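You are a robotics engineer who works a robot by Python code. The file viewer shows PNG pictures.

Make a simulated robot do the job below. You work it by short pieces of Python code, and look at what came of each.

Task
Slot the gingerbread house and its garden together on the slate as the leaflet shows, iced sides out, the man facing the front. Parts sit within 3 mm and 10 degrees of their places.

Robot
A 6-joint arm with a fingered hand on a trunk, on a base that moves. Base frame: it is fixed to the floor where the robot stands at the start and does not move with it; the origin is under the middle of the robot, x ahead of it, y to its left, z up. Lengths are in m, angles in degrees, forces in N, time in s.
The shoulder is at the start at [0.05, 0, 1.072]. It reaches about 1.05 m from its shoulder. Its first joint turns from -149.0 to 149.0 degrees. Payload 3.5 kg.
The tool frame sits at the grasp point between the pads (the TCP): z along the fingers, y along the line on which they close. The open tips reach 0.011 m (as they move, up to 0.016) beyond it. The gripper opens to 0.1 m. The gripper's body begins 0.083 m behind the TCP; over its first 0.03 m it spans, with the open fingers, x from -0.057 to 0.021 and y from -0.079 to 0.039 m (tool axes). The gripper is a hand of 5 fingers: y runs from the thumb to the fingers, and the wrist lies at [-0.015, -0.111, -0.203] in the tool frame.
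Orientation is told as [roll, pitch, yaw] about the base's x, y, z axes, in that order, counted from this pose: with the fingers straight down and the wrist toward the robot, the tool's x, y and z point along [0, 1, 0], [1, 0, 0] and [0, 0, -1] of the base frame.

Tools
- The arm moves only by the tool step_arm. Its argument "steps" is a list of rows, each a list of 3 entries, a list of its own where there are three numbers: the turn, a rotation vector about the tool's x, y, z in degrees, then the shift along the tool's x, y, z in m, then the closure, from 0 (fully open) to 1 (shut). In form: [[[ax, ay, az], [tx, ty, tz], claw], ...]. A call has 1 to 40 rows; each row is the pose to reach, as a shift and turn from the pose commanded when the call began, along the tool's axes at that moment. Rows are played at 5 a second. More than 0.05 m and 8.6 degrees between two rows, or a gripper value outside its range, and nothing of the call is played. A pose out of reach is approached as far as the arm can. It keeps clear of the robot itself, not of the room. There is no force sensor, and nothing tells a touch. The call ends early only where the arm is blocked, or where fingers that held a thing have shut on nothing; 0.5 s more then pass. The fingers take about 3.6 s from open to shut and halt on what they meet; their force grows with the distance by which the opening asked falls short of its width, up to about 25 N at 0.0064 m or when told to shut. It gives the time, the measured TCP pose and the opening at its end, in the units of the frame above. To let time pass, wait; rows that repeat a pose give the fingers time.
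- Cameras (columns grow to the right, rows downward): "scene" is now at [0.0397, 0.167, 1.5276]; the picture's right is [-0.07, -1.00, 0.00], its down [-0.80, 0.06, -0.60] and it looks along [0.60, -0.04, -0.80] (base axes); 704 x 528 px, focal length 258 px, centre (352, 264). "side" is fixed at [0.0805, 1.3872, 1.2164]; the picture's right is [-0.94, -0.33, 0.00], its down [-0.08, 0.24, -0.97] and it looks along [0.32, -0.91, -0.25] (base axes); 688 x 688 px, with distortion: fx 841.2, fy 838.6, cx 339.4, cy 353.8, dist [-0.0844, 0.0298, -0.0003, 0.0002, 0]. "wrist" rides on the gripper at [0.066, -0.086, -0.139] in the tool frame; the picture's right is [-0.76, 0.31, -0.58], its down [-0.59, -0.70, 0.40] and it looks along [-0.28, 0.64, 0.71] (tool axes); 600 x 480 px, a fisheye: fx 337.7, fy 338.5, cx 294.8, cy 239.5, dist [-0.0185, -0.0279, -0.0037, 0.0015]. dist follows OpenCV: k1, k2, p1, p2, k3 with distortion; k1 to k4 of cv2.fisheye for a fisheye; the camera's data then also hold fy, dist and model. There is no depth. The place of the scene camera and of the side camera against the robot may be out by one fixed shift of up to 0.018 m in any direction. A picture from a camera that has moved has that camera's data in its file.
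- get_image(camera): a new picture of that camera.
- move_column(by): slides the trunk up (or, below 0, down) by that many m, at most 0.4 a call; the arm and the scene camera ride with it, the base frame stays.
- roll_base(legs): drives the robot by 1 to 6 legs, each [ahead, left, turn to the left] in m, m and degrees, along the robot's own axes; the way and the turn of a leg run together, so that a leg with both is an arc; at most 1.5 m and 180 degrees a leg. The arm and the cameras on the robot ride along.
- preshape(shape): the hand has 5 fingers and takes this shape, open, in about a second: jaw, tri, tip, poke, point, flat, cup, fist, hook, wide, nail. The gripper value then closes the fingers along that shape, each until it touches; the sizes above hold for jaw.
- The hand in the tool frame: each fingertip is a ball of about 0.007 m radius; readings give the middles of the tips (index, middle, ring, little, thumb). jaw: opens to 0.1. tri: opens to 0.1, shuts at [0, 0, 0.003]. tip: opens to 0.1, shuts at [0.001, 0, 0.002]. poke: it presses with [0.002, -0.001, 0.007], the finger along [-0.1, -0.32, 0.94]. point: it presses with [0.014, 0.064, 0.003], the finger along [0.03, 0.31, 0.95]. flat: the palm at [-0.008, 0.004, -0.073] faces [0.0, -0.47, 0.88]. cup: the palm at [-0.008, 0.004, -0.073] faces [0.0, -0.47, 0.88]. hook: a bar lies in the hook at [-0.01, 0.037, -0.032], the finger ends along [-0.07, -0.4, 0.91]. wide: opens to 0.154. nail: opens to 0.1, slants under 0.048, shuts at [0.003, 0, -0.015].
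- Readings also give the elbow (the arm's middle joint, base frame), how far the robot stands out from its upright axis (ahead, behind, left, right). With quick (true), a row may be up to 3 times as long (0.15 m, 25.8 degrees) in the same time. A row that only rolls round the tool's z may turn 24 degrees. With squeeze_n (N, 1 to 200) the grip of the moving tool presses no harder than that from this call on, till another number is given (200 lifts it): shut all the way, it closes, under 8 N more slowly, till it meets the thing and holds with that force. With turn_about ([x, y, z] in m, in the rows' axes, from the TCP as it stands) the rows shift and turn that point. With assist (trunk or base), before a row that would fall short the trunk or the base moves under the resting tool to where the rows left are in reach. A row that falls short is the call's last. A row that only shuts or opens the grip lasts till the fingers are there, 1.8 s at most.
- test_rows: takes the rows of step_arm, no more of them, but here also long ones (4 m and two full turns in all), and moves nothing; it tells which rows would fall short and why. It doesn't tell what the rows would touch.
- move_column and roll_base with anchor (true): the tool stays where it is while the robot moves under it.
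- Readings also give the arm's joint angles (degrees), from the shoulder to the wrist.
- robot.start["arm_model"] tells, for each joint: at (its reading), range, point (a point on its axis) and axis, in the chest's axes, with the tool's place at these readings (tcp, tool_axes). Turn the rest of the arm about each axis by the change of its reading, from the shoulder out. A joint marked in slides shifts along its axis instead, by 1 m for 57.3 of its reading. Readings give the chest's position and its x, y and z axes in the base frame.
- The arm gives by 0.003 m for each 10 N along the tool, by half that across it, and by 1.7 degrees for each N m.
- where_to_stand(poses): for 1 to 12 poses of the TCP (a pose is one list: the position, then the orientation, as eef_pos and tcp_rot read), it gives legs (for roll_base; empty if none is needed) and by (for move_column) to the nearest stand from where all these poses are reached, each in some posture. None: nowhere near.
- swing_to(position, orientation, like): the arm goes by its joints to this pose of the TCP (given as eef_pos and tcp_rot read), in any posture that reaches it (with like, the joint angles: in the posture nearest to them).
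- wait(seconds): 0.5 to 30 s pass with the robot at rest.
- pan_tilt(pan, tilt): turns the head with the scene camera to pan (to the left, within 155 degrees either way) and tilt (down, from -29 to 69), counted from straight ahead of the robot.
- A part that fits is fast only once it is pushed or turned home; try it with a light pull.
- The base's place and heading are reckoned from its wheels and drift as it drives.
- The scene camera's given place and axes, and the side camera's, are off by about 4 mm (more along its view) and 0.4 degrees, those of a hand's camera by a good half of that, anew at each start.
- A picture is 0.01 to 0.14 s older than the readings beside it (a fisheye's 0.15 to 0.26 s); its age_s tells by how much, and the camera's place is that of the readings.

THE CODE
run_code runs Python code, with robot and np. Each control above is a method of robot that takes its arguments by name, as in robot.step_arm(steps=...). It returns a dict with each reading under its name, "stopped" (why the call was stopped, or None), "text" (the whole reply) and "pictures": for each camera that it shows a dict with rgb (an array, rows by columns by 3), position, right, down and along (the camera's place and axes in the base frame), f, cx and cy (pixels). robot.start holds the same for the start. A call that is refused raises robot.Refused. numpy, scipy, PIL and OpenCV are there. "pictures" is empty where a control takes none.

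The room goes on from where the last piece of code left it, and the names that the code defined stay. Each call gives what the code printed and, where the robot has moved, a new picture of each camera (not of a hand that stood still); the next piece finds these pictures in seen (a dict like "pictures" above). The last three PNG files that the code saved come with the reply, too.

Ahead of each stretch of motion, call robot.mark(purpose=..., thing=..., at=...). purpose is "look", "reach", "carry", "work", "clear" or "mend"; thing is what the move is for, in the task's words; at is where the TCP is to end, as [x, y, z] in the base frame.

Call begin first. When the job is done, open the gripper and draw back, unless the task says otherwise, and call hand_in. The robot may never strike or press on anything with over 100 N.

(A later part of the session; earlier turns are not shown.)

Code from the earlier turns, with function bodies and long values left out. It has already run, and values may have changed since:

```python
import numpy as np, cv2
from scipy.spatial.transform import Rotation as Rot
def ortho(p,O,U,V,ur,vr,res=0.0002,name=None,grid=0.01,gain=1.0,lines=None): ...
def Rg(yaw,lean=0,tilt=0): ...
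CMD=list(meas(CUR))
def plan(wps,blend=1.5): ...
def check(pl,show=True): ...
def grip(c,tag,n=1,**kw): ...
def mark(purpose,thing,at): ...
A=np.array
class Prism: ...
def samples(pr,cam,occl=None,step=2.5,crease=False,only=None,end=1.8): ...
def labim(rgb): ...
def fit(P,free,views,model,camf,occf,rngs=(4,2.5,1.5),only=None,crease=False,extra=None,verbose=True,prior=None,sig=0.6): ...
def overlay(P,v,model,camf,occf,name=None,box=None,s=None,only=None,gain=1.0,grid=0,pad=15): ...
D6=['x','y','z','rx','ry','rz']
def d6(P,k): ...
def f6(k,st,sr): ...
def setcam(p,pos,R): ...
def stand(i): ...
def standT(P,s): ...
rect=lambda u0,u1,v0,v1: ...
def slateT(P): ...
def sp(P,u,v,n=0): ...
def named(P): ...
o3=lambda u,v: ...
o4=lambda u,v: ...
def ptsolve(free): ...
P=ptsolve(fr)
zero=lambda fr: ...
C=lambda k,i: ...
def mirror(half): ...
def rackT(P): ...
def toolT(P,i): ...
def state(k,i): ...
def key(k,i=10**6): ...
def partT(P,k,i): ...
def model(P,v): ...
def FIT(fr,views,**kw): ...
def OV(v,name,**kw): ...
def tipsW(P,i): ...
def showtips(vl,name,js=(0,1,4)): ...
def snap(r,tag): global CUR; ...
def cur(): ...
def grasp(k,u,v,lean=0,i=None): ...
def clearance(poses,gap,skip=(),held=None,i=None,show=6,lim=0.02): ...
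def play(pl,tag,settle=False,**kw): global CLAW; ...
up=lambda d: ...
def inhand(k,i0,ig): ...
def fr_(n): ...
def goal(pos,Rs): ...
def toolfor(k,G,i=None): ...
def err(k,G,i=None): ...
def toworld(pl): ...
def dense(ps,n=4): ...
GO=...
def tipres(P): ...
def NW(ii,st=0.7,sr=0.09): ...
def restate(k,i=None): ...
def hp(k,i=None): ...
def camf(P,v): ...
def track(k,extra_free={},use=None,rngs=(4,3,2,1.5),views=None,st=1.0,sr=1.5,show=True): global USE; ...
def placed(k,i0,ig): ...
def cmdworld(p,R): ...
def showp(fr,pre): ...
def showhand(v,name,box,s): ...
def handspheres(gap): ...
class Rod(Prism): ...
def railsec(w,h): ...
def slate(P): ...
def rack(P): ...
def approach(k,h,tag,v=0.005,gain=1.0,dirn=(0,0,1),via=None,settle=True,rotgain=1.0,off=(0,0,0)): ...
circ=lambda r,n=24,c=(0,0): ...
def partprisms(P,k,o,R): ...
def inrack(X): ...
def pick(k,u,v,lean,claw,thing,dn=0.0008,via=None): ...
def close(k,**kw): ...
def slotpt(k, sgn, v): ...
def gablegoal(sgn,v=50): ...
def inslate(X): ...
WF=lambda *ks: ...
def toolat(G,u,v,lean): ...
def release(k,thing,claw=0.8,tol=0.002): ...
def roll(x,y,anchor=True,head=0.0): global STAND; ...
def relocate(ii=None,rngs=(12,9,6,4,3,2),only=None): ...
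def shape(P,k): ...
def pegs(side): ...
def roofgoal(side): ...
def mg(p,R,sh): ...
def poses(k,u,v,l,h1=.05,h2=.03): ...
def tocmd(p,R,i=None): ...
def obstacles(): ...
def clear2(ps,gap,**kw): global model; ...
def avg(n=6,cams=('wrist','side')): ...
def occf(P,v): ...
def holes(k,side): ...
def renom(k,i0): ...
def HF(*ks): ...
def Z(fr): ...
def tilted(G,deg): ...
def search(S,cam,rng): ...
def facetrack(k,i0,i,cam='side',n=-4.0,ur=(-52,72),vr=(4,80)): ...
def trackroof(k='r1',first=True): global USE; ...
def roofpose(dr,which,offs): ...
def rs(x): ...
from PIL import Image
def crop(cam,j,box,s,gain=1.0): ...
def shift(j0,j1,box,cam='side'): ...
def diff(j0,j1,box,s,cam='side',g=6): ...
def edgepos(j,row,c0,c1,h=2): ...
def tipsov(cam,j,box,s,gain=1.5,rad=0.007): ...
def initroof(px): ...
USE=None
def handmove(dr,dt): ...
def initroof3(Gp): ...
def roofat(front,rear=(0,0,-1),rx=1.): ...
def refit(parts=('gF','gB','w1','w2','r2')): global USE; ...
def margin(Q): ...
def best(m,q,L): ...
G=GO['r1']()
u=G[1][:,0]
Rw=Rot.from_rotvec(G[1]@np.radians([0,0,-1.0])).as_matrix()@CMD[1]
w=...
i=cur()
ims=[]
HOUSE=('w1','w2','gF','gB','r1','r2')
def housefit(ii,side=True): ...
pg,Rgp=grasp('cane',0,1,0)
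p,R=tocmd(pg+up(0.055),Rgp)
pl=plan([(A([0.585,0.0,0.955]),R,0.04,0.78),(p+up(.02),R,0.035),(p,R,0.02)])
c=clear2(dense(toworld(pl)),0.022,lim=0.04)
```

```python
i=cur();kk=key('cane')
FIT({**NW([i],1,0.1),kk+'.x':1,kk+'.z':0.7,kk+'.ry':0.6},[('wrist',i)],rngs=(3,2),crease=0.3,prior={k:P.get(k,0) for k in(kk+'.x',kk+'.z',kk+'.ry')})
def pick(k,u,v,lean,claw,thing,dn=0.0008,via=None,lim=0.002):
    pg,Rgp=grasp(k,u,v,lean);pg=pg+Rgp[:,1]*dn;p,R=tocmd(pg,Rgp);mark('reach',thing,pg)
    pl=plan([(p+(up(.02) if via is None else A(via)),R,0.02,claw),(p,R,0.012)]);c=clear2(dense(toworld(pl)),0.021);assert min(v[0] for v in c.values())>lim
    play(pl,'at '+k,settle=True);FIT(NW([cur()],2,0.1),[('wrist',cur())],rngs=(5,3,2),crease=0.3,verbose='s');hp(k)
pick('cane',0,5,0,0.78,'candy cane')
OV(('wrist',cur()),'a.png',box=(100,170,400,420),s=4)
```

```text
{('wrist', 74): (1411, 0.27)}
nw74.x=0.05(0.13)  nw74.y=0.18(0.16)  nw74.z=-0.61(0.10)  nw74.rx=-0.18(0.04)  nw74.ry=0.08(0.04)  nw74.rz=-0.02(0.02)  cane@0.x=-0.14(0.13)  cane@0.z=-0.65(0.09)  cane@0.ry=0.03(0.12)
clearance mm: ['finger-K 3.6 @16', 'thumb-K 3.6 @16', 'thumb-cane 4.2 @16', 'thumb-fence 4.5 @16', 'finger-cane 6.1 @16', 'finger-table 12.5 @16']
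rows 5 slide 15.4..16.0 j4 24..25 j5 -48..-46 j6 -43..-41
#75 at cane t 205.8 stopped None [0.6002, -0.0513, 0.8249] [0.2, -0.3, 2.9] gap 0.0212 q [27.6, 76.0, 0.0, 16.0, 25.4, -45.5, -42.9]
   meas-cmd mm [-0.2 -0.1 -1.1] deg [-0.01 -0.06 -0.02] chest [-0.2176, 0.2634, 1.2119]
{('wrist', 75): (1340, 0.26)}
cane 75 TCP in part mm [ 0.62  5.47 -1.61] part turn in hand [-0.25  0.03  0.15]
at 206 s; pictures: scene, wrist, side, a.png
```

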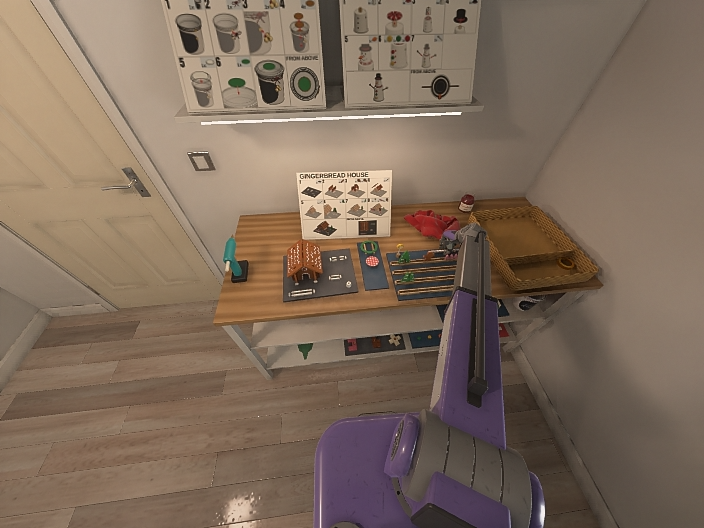

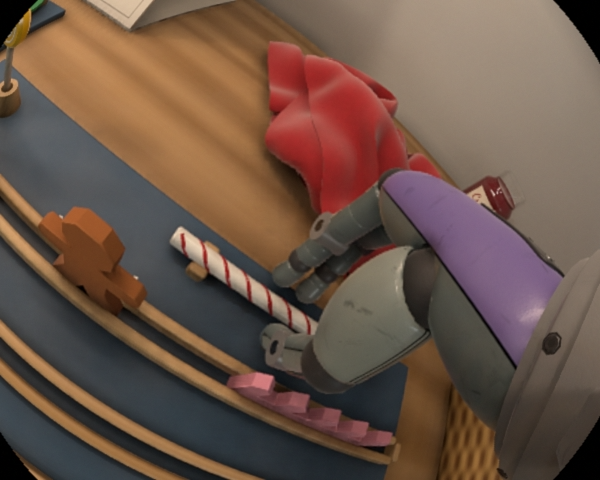

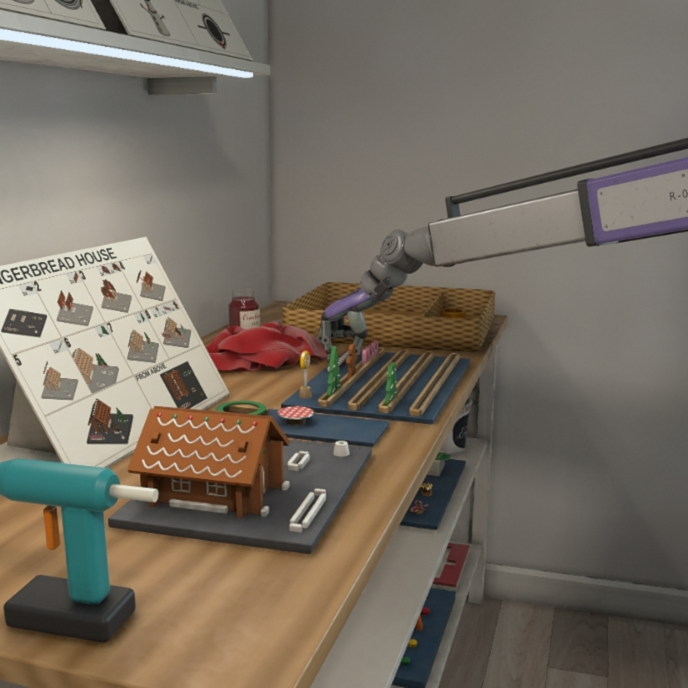

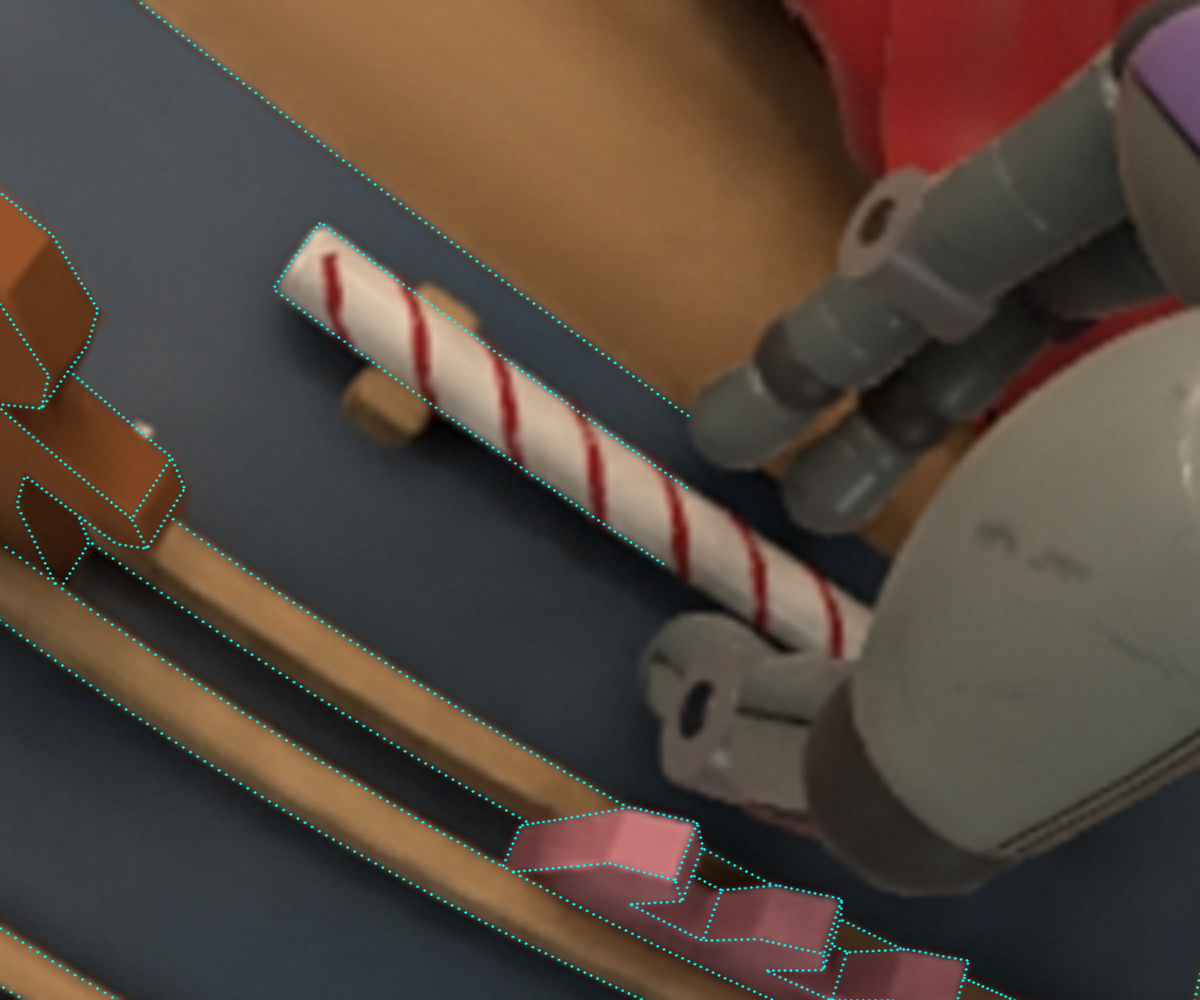

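```python
r=grip(1.0,'grip cane',squeeze_n=7,settle=True);ig=cur()
FIT(NW([ig],2,0.1),[('wrist',ig)],rngs=(5,3,2),crease=0.3,verbose='s',only=['K','man','fence']);inhand('cane',ig,ig);kk=key('cane')
FIT({kk+'.x':1,kk+'.y':0.7,kk+'.z':1,kk+'.ry':2,kk+'.rz':1},[('wrist',ig)],only=['cane'],rngs=(8,5,3,2),crease=0.5);hp('cane')
OV(('wrist',cur()),'a.png',box=(100,170,400,420),s=4)
```

```text
rows 1 slide 16.0..16.0 j4 25..25 j5 -46..-46 j6 -43..-43
#76 grip cane t 208.3 stopped None [0.6, -0.0514, 0.8252] [0.2, -0.3, 2.9] gap 0.0098 q [27.6, 76.0, 0.0, 16.0, 25.4, -45.6, -42.9]
   meas-cmd mm [-0.4 -0.2 -0.8] deg [-0.01 -0.06 -0.02] chest [-0.2177, 0.2634, 1.2119]
   tips [[0.008, 0.0106, 0.0031], [-0.008, 0.0087, 0.0038], [-0.0228, -0.0201, -0.0511], [-0.0309, -0.018, -0.0609], [-0.0006, -0.0108, 0.0016]]
{('wrist', 76): (1260, 0.27)}
{('wrist', 76): (115, 0.23)}
cane@76.x=0.12(0.11)  cane@76.y=0.52(0.44)  cane@76.z=-0.22(0.27)  cane@76.ry=-0.41(0.25)  cane@76.rz=-0.66(0.42)
cane 76 TCP in part mm [ 0.52  5.08 -1.21] part turn in hand [-0.21 -0.39 -0.54]
at 208 s; pictures: scene, wrist, side, a.png
```

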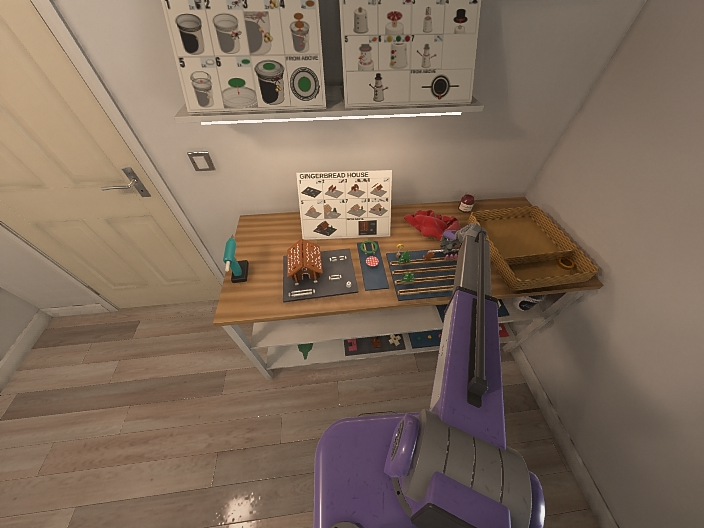

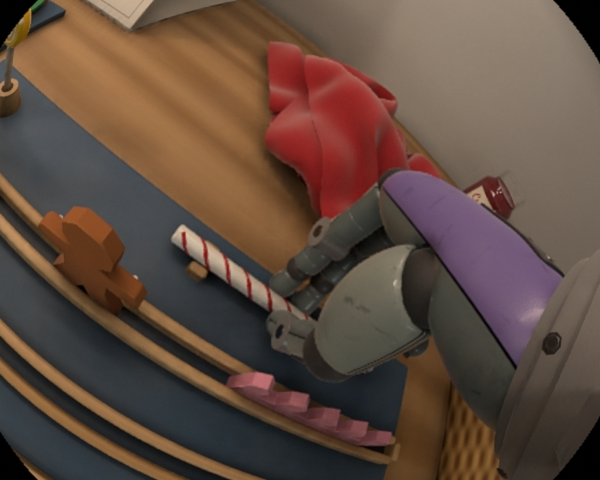

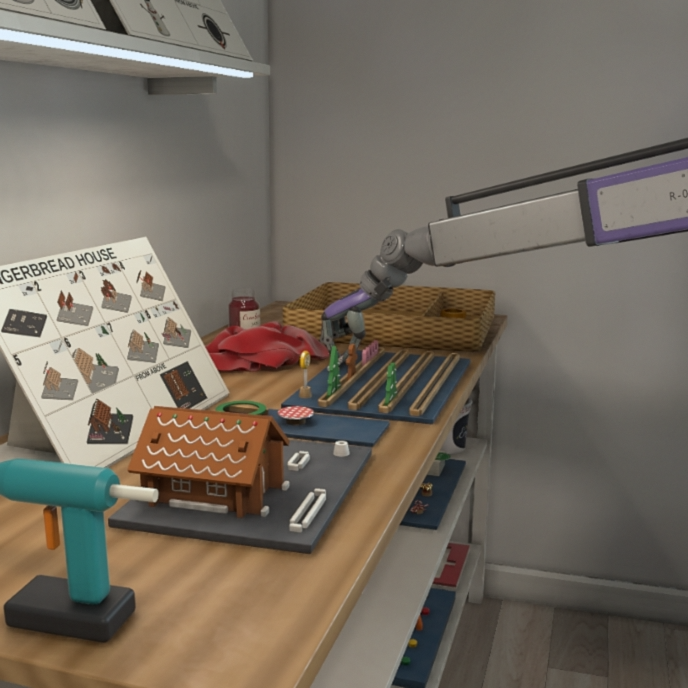

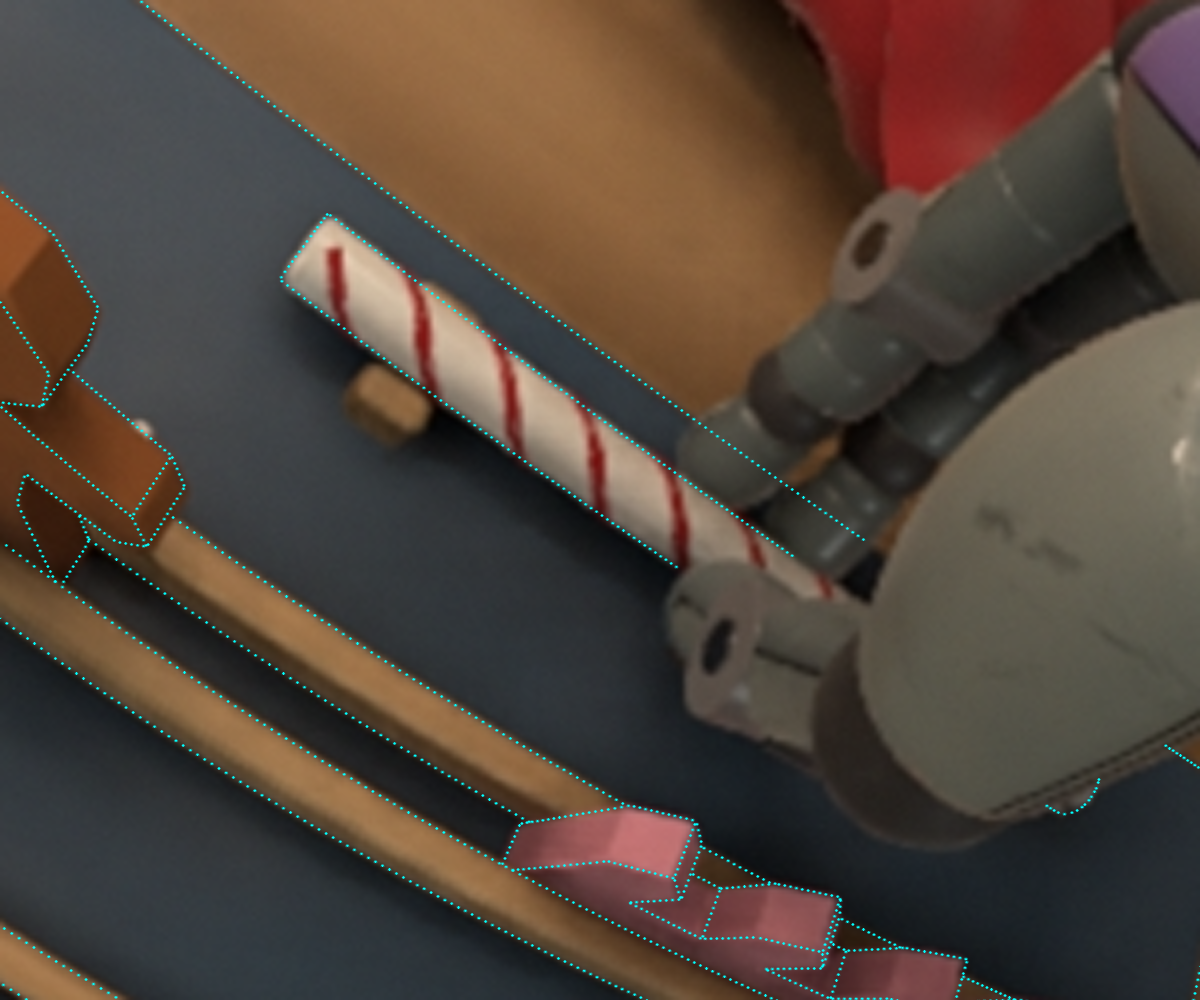

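```python
def canegoal():
    t,Rs=slateT(P);pts=[]
    for dv in(-60,60):
        M=[Rs[:,1]];b=[Rs[:,1]@sp(P,P['H.u'],P['H.v']+dv,100)]
        for q in('r1','r2'):
            o,R=partT(P,q,cur());M.append(R[:,1]);b.append(R[:,1]@o+(P['r.H']+P['c.r'])/1000)
        pts.append(np.linalg.solve(M,b))
    u=pts[1]-pts[0];u/=np.linalg.norm(u);n=np.cross(u,[0,0,1]);n/=np.linalg.norm(n)
    return (pts[0]+pts[1])/2,A([u,np.cross(n,u),n]).T
GO['cane']=canegoal;G=canegoal();print(inslate(G[0]),np.round(G[1],3))
pw,Rw=toolfor('cane',G);p,R=tocmd(pw,Rw);mark('carry','candy cane',pw)
p0=CMD[0].copy()
pl=plan([(p0+up(.015),None,0.006),(p0+up(.10),None,0.025),([0.555,0.27,0.985],Rg(60),0.04),(p+up(.05)-G[1][:,2]*-0.02,R,0.04),(p+up(.018),R,0.015)],2.0);check(pl)
c=clear2(dense(toworld(pl)[3:]),0.01,held='cane',lim=0.03);clear2([(pw,Rw)],0.009,skip=('cane',))
assert min(v[0] for v in c.values())>0.008
play(pl,'over ridge',settle=True);avg()
def trackcane():
    global USE
    i=cur()
    if state('cane',i)[1]=='hand': restate('cane')
    kk=key('cane');USE=['S','cane']+list(HOUSE)
    try:
        FIT(NW([i],2,0.15),[('wrist',i)],only=['S']+list(HOUSE),rngs=(6,4,3,2),crease=0.3,verbose=False)
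        FIT({**NW([i],1.5,0.1),kk+'.x':1.5,kk+'.y':1.5,kk+'.z':1.5,kk+'.ry':3,kk+'.rz':3},[('wrist',i),('side',i)],rngs=(6,4,3,2),crease=0.4)
    finally: USE=None
    hp('cane');err('cane',GO['cane']());OV(('wrist',i),'a.png',box=(60,150,440,480),s=3);OV(('side',i),'b.png',box=(130,360,300,450),s=7,gain=1.3)
trackcane()
```

```text
[-52.8012  30.3259 106.4859] [[ 0.997 -0.013  0.082]
 [ 0.082 -0.001 -0.997]
 [ 0.013  1.     0.   ]]
rows 26 slide 11.8..16.0 j4 23..37 j5 -81..-46 j6 -86..-40
clearance mm: ['part-r2 15.2 @88', 'thumb-r2 15.3 @88', 'part-r1 15.7 @88', 'finger-r1 16.2 @88', 'thumb-r1 19.0 @88', 'part-gF 19.5 @88']
clearance mm: ['thumb-r2 -0.9 @0', 'finger-r1 0.9 @0', 'thumb-r1 6.3 @0', 'finger-r2 8.8 @0']
rows 26 slide 11.8..16.0 j4 23..37 j5 -81..-46 j6 -86..-40
#77 over ridge t 215.0 stopped None [0.5385, 0.5696, 0.9427] [-1.1, -0.2, 95.4] gap 0.0079 q [-14.4, 85.0, 0.0, 15.8, 37.2, -79.3, -86.2]
   meas-cmd mm [0.6 1.9 0.5] deg [-0.11  0.17 -0.22] chest [-0.2179, 0.2653, 1.2132]
{('wrist', 77): (929, 0.38), ('side', 77): (945, 0.38)}
nw77.x=0.26(0.13)  nw77.y=-2.40(0.14)  nw77.z=-0.22(0.09)  nw77.rx=0.09(0.04)  nw77.ry=-0.12(0.03)  nw77.rz=-0.03(0.02)  cane@77.x=0.15(0.12)  cane@77.y=-1.16(0.12)  cane@77.z=-1.47(0.10)  cane@77.ry=-3.14(0.14)  cane@77.rz=3.54(0.11)
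cane 77 TCP in part mm [0.77 6.21 0.23] part turn in hand [-0.24 -3.52  3.01]
cane off (along,up,normal) mm [ 1.63 18.28 -1.98] deg [-0.01 -3.26  3.54]
at 215 s; pictures: scene, wrist, side, a.png, b.png
```

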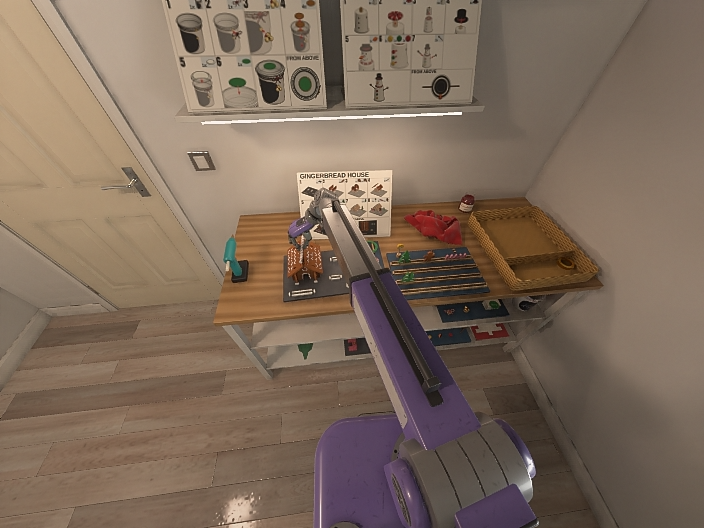

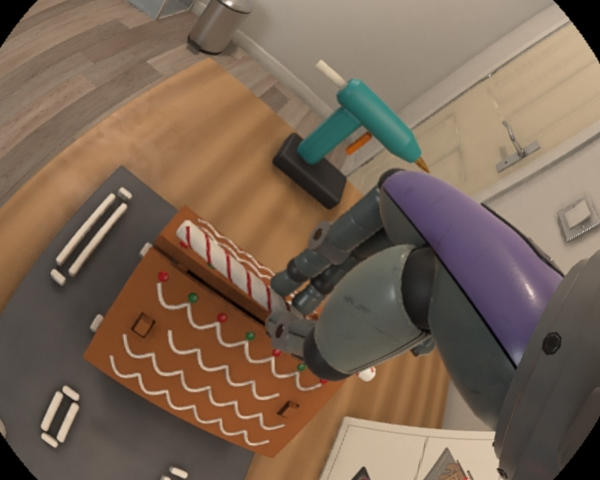

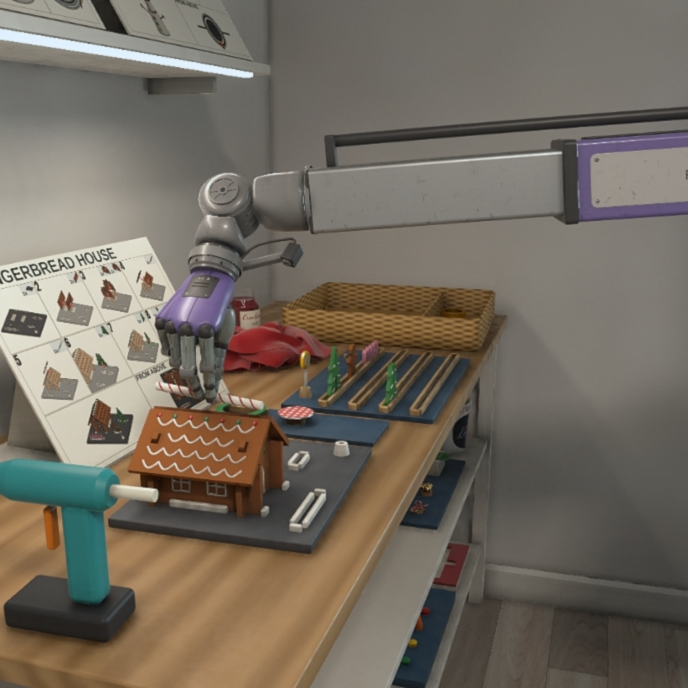

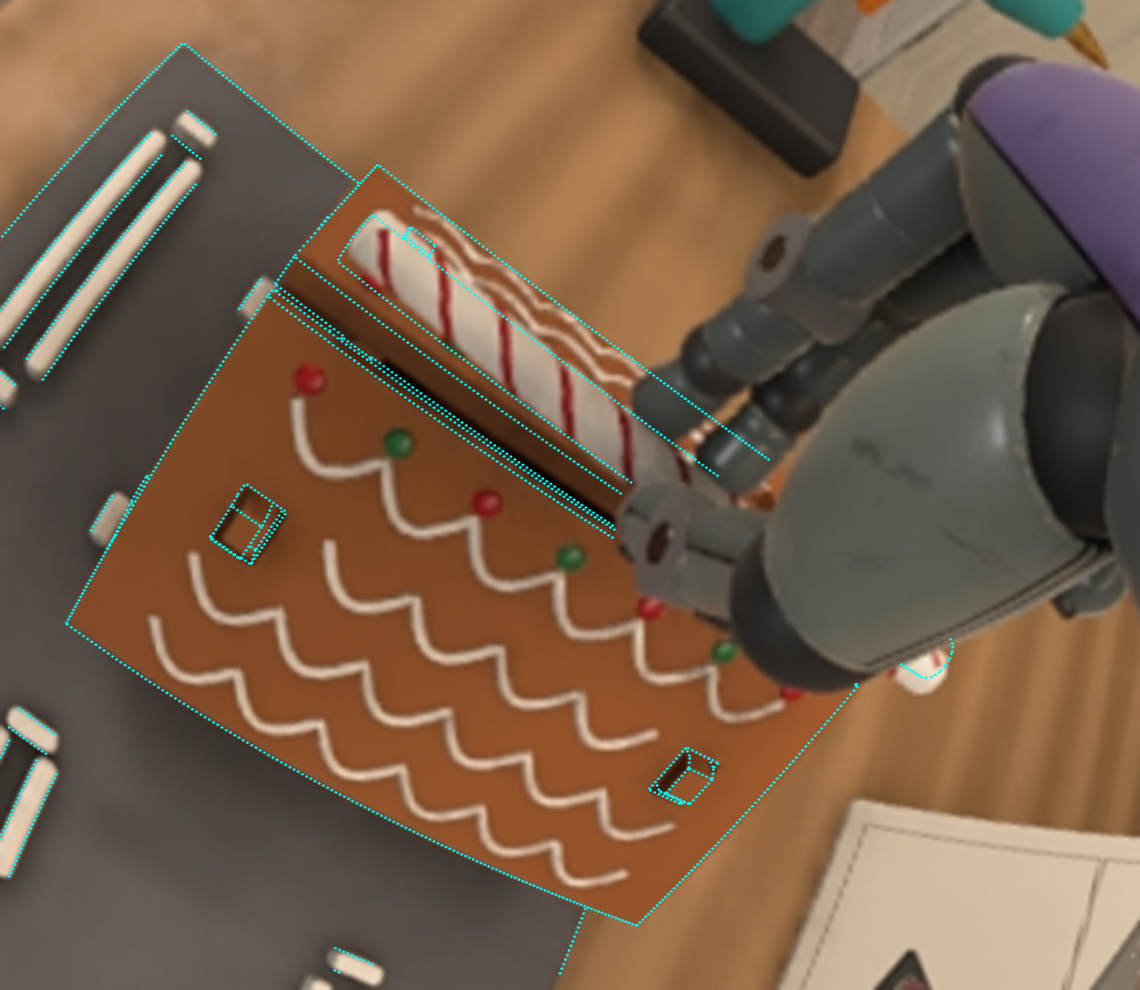

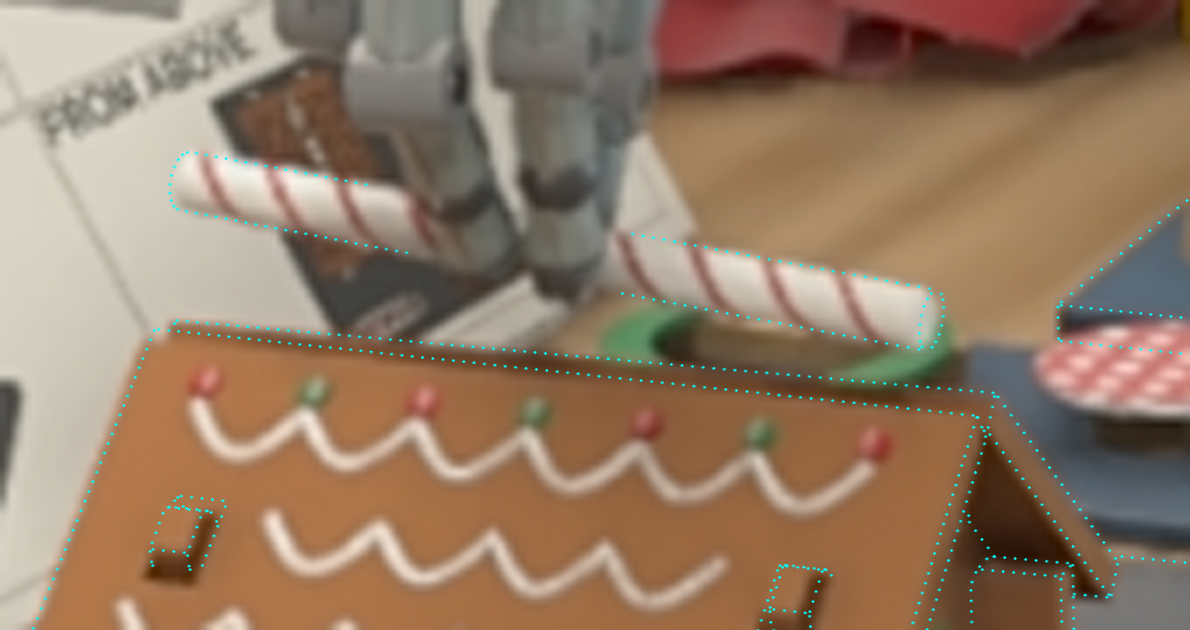

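```python
avg(10)
for q in HOUSE:
    for a in D6: P[key(q)+'.'+a]=0.
def housefit(ii,sides=(),rngs=(4,3,2,1.5),st=1.0,sr=0.8):
    global USE
    fr=dict(NW(ii,1.5,0.12))
    for q in HOUSE: fr.update(f6(key(q),st,sr))
    s=FIT(fr,[('wrist',j) for j in ii]+[('side',j) for j in sides],only=['S']+list(HOUSE),rngs=rngs,crease=0.3,verbose='s')
    t,Rs=slateT(P)
    for q in HOUSE:
        o,R=partT(P,q,ii[-1]);M=Rs.T@R;M0=np.round(M) if q[0]!='r' else np.sign(np.round(M,1))*A([[0,.766,.643],[1,0,0],[0,.643,.766]]);c=o+R[:,1]*{'w':.03,'g':.045,'r':.042}[q[0]]
        print(q,'origin',np.round(inslate(o)-[P['H.u'],P['H.v'],0],1),'centre',np.round(inslate(c)-[P['H.u'],P['H.v'],0],1),'deg',np.round(np.degrees(Rot.from_matrix(M@M0.T).as_rotvec()),1),'sd',np.round([s[key(q)+'.'+a] for a in D6],2))
housefit([71,72,77]);print(inslate(canegoal()[0]))
housefit([71,72,77],[72],rngs=(3,2,1.5));print(inslate(canegoal()[0]))
OV(('wrist',77),'a.png',box=(60,180,360,480),s=4,gain=1.4,only=list(HOUSE)+['S']);OV(('side',72),'b.png',box=(120,390,300,525),s=7,gain=1.4)
```

```text
{('wrist', 71): (973, 0.19), ('wrist', 72): (820, 0.26), ('wrist', 77): (846, 0.23)}
w1 origin [38.  -1.2  1.1] centre [38.3 -0.8 31.1] deg [-0.6  0.4  1.1] sd [0.3  0.48 0.46 0.22 0.34 0.36]
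w2 origin [-36.4  -1.    0.1] centre [-36.8  -0.3  30.1] deg [-1.4 -0.7 -0.3] sd [0.4  0.51 0.43 0.22 0.35 0.42]
gF origin [  1.6 -54.7   0.6] centre [  2.  -55.3  45.6] deg [ 0.7  0.5 -0. ] sd [0.14 0.11 0.21 0.25 0.22 0.12]
gB origin [ 0.2 54.6  0. ] centre [ 0.3 54.3 45. ] deg [0.4 0.1 0.9] sd [0.51 0.61 0.73 0.42 0.69 0.36]
r1 origin [-66.2   0.1  48.4] centre [-33.8   0.   75.1] deg [0.1 0.5 0. ] sd [0.2  0.22 0.11 0.08 0.07 0.17]
r2 origin [69.1  0.2 48.7] centre [37.1  0.2 75.7] deg [ 0.   0.2 -0. ] sd [0.09 0.1  0.13 0.13 0.08 0.06]
[-53.6032  30.3259 105.5623]
{('wrist', 71): (974, 0.22), ('wrist', 72): (822, 0.26), ('wrist', 77): (858, 0.25), ('side', 72): (858, 0.35)}
w1 origin [37.5 -0.9  0.7] centre [37.7 -0.5 30.7] deg [-0.6  0.5  1.1] sd [0.26 0.42 0.46 0.22 0.35 0.32]
w2 origin [-37.   -1.2  -0.6] centre [-37.3  -0.4  29.4] deg [-1.6 -0.6 -0.1] sd [0.24 0.36 0.29 0.2  0.22 0.31]
gF origin [  1.  -54.4   0.3] centre [  1.5 -54.9  45.3] deg [0.7 0.6 0. ] sd [0.12 0.1  0.18 0.23 0.18 0.12]
gB origin [ 0.4 54.8  0.5] centre [ 0.6 54.4 45.5] deg [0.6 0.2 0.4] sd [0.48 0.41 0.41 0.38 0.41 0.33]
r1 origin [-66.5   0.4  48.1] centre [-34.2   0.3  74.9] deg [ 0.1  0.4 -0. ] sd [0.12 0.09 0.09 0.08 0.06 0.09]
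r2 origin [68.9  0.4 48.5] centre [36.6  0.4 75.2] deg [ 0.1 -0.4 -0.1] sd [0.07 0.1  0.12 0.11 0.07 0.06]
[-53.8902  30.3259 105.3037]
at 215 s; pictures: a.png, b.png
```

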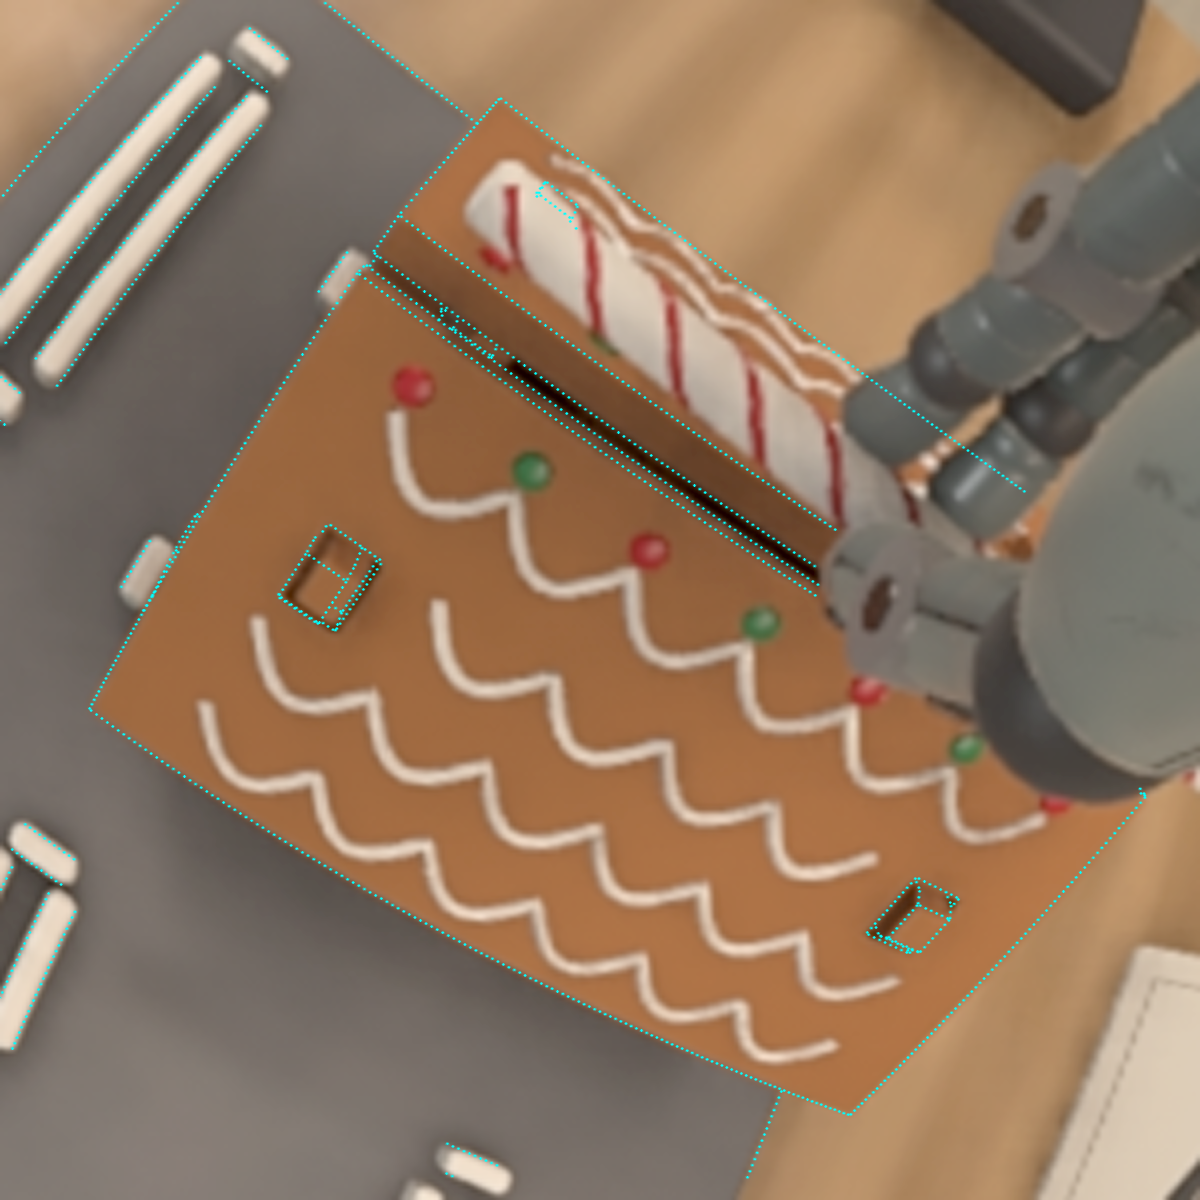

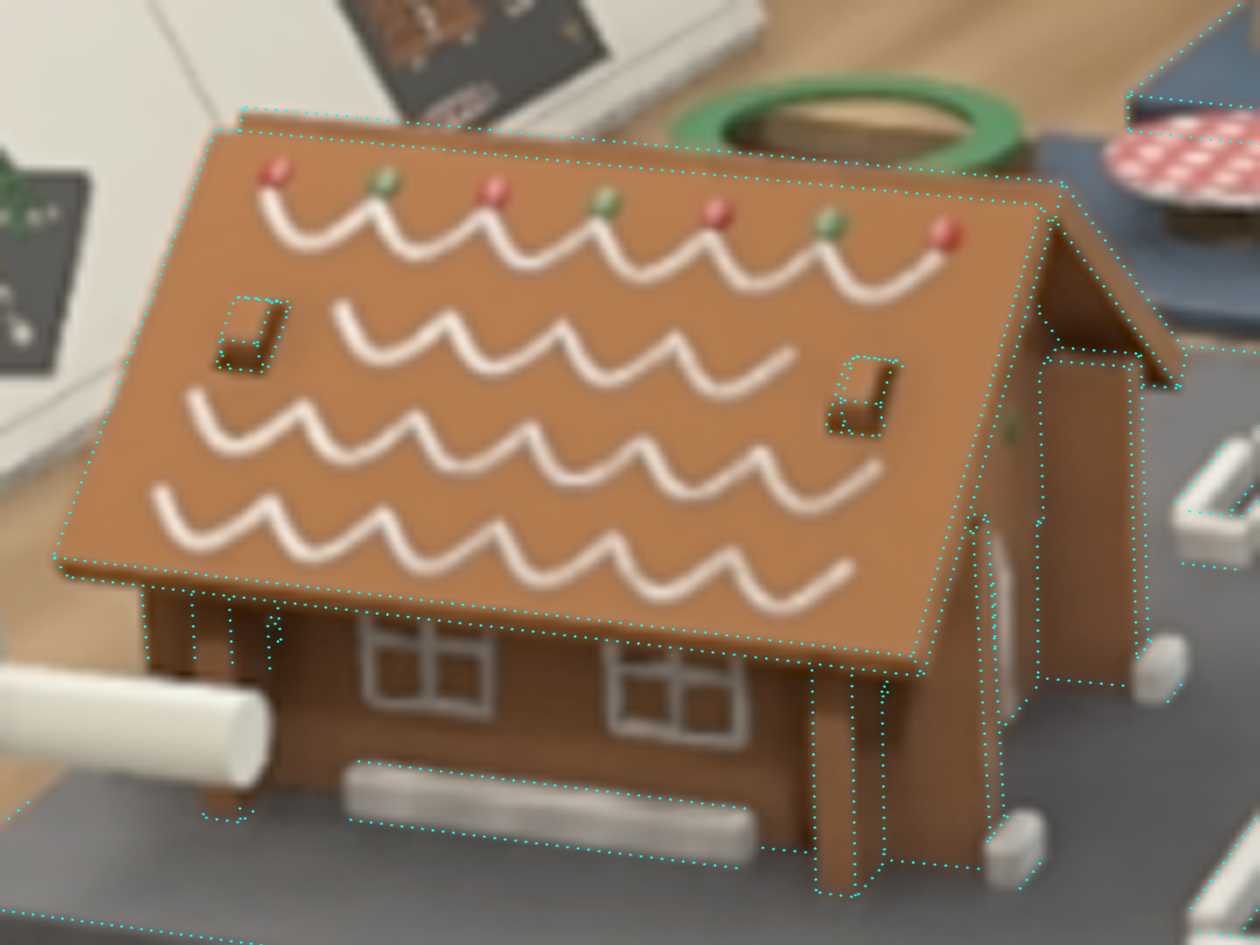

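```python
holes('r2',1);holes('r1',-1)
for j in(50,57,62,66):
    o,R=partT(P,'r2',j);print(j,np.round(inslate(o)-[P['H.u'],P['H.v'],0],2),[np.round(inslate(partT(P,q,j)[0])-[P['H.u'],P['H.v'],0],2) for q in('gF','gB')])
ims=[]
for j in(57,60,66,71):
    t,Rs=slateT(P)
    ims.append(np.clip(ortho(C('wrist',j),sp(P,P['H.u'],P['H.v']-74.3,0),Rs[:,0],Rs[:,2],(0.0,.08),(.04,.11),0.000125,grid=0).astype(float)*1.8,0,255).astype(np.uint8))
    for a in range(0,641,80): cv2.line(ims[-1],(a,0),(a,560),(0,255,255),1);cv2.line(ims[-1],(0,a),(640,a),(0,255,255),1)
Image.fromarray(np.vstack([np.hstack(ims[:2]),np.hstack(ims[2:])])).save('a.png')
Image.fromarray(np.vstack([np.hstack([crop('side',j,(250,405,300,460),12,1.5) for j in(52,72)]),np.hstack([crop('side',j,(145,395,195,420),12,1.2) for j in(52,72)])])).save('b.png')
print(shift(52,72,(280,428,295,450)))
```

```text
front hole - peg foot (along, upslope, inward) mm [-1.67  0.84 -0.71]
    rear hole - peg foot (along, upslope, inward) mm [-0.02 -0.26 -1.28]
    front hole - peg foot (along, upslope, inward) mm [ 1.62 -0.67 -0.79]
    rear hole - peg foot (along, upslope, inward) mm [ 0.39  0.2  -0.14]
50 [66.98  2.59 47.77] [array([  1.34, -54.13,   0.38]), array([-0.88, 54.08,  0.29])]
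57 [66.98  2.59 47.77] [array([  1.34, -54.13,   0.38]), array([-0.88, 54.08,  0.29])]
62 [66.98  2.59 47.77] [array([  1.34, -54.13,   0.38]), array([-0.88, 54.08,  0.29])]
66 [66.98  2.59 47.77] [array([  1.34, -54.51,   0.39]), array([-0.88, 54.38,  0.29])]
(0.983, array([0.81, 0.19]))
at 215 s; pictures: a.png, b.png
```

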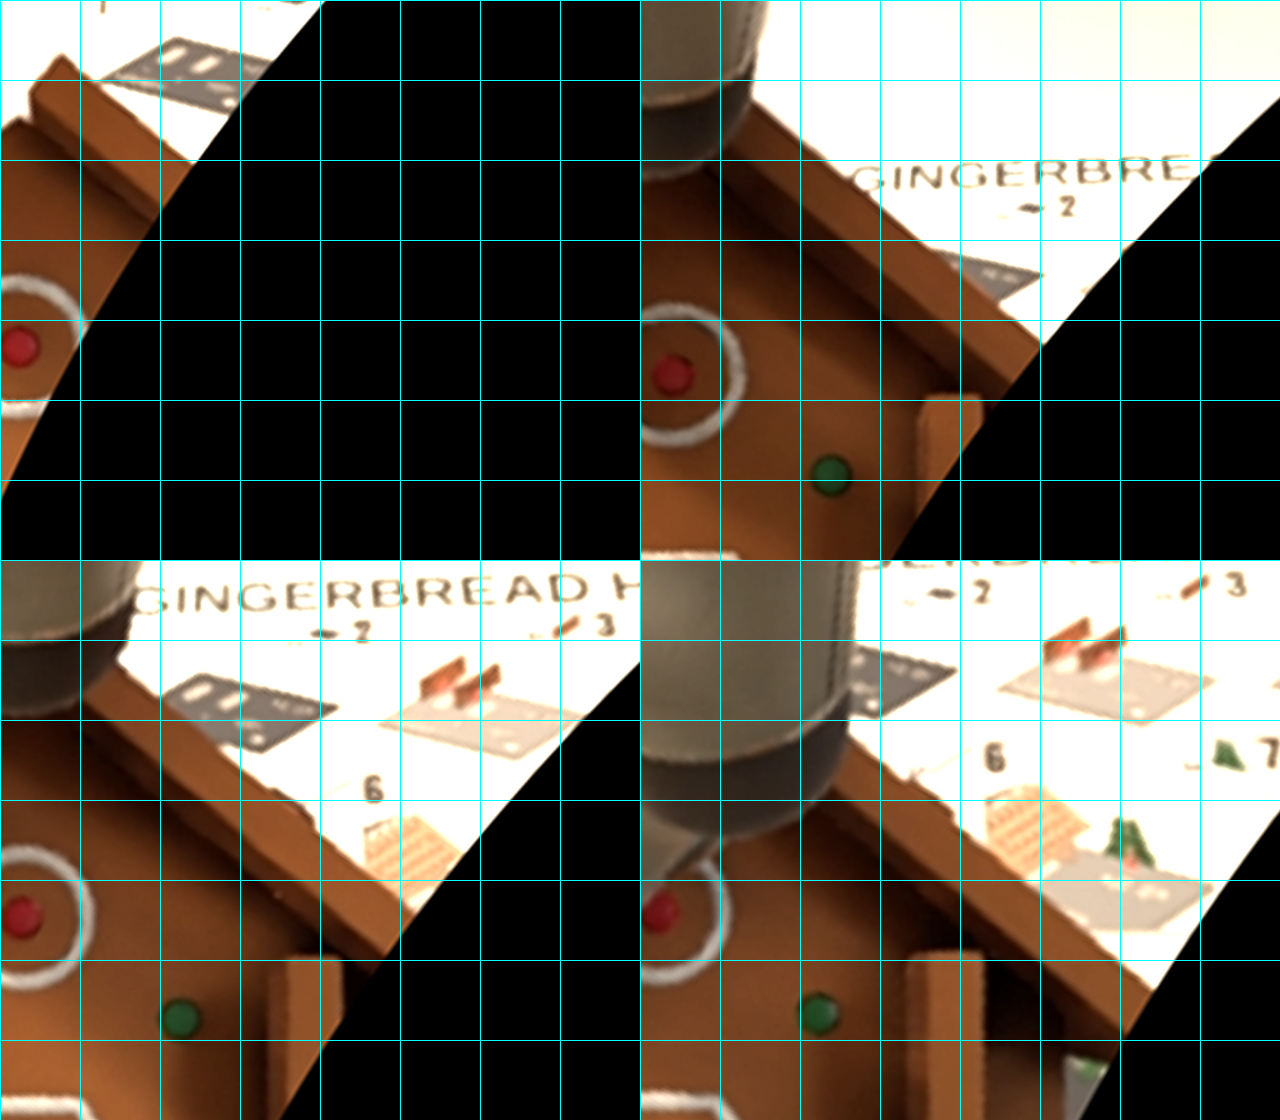

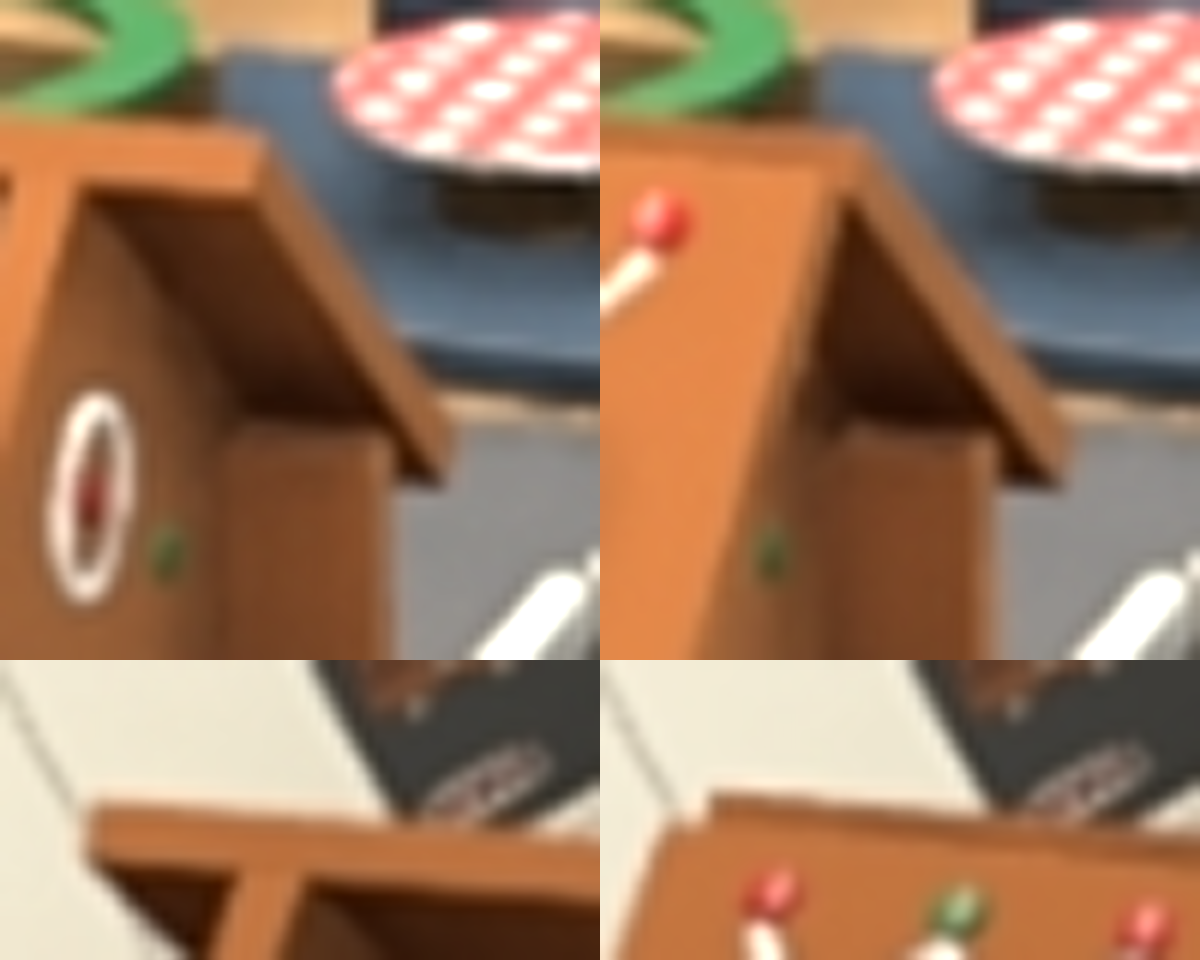

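```python
i=cur();kk=key('cane');print([P[kk+'.'+a] for a in('x','y','z','ry','rz')])
P[kk+'.ry']=-5.5;P[kk+'.z']=-0.5
USE=['S','cane']+list(HOUSE)
FIT({kk+'.x':1.5,kk+'.y':1.5,kk+'.z':1.5,kk+'.ry':6,kk+'.rz':6},[('wrist',i),('side',i)],only=['cane'],rngs=(3,2,2,1.5),crease=0.4);USE=None
hp('cane');err('cane',GO['cane']());OV(('wrist',i),'a.png',box=(150,200,400,400),s=5,only=['cane']);OV(('side',i),'b.png',box=(130,360,300,450),s=7,gain=1.3);print(CUR['fingertips'])
```

```text
[0.14518566616492204, -1.1620270395324346, -1.4740375302841922, -3.135403735502307, 3.5370891509871094]
{('wrist', 77): (122, 0.27), ('side', 77): (82, 0.28)}
cane@77.x=0.53(0.11)  cane@77.y=-1.20(0.09)  cane@77.z=-0.61(0.07)  cane@77.ry=-5.43(0.08)  cane@77.rz=2.94(0.10)
cane 77 TCP in part mm [ 0.25  6.28 -0.62] part turn in hand [-0.25 -5.81  2.42]
cane off (along,up,normal) mm [ 2.16 19.32  0.  ] deg [-0.04 -5.98  3.51]
[[0.008, 0.0106, 0.0031], [-0.0086, 0.009, 0.0025], [-0.0228, -0.0195, -0.0558], [-0.0316, -0.0172, -0.0631], [-0.0005, -0.0104, 0.0028]]
at 215 s; pictures: a.png, b.png
```

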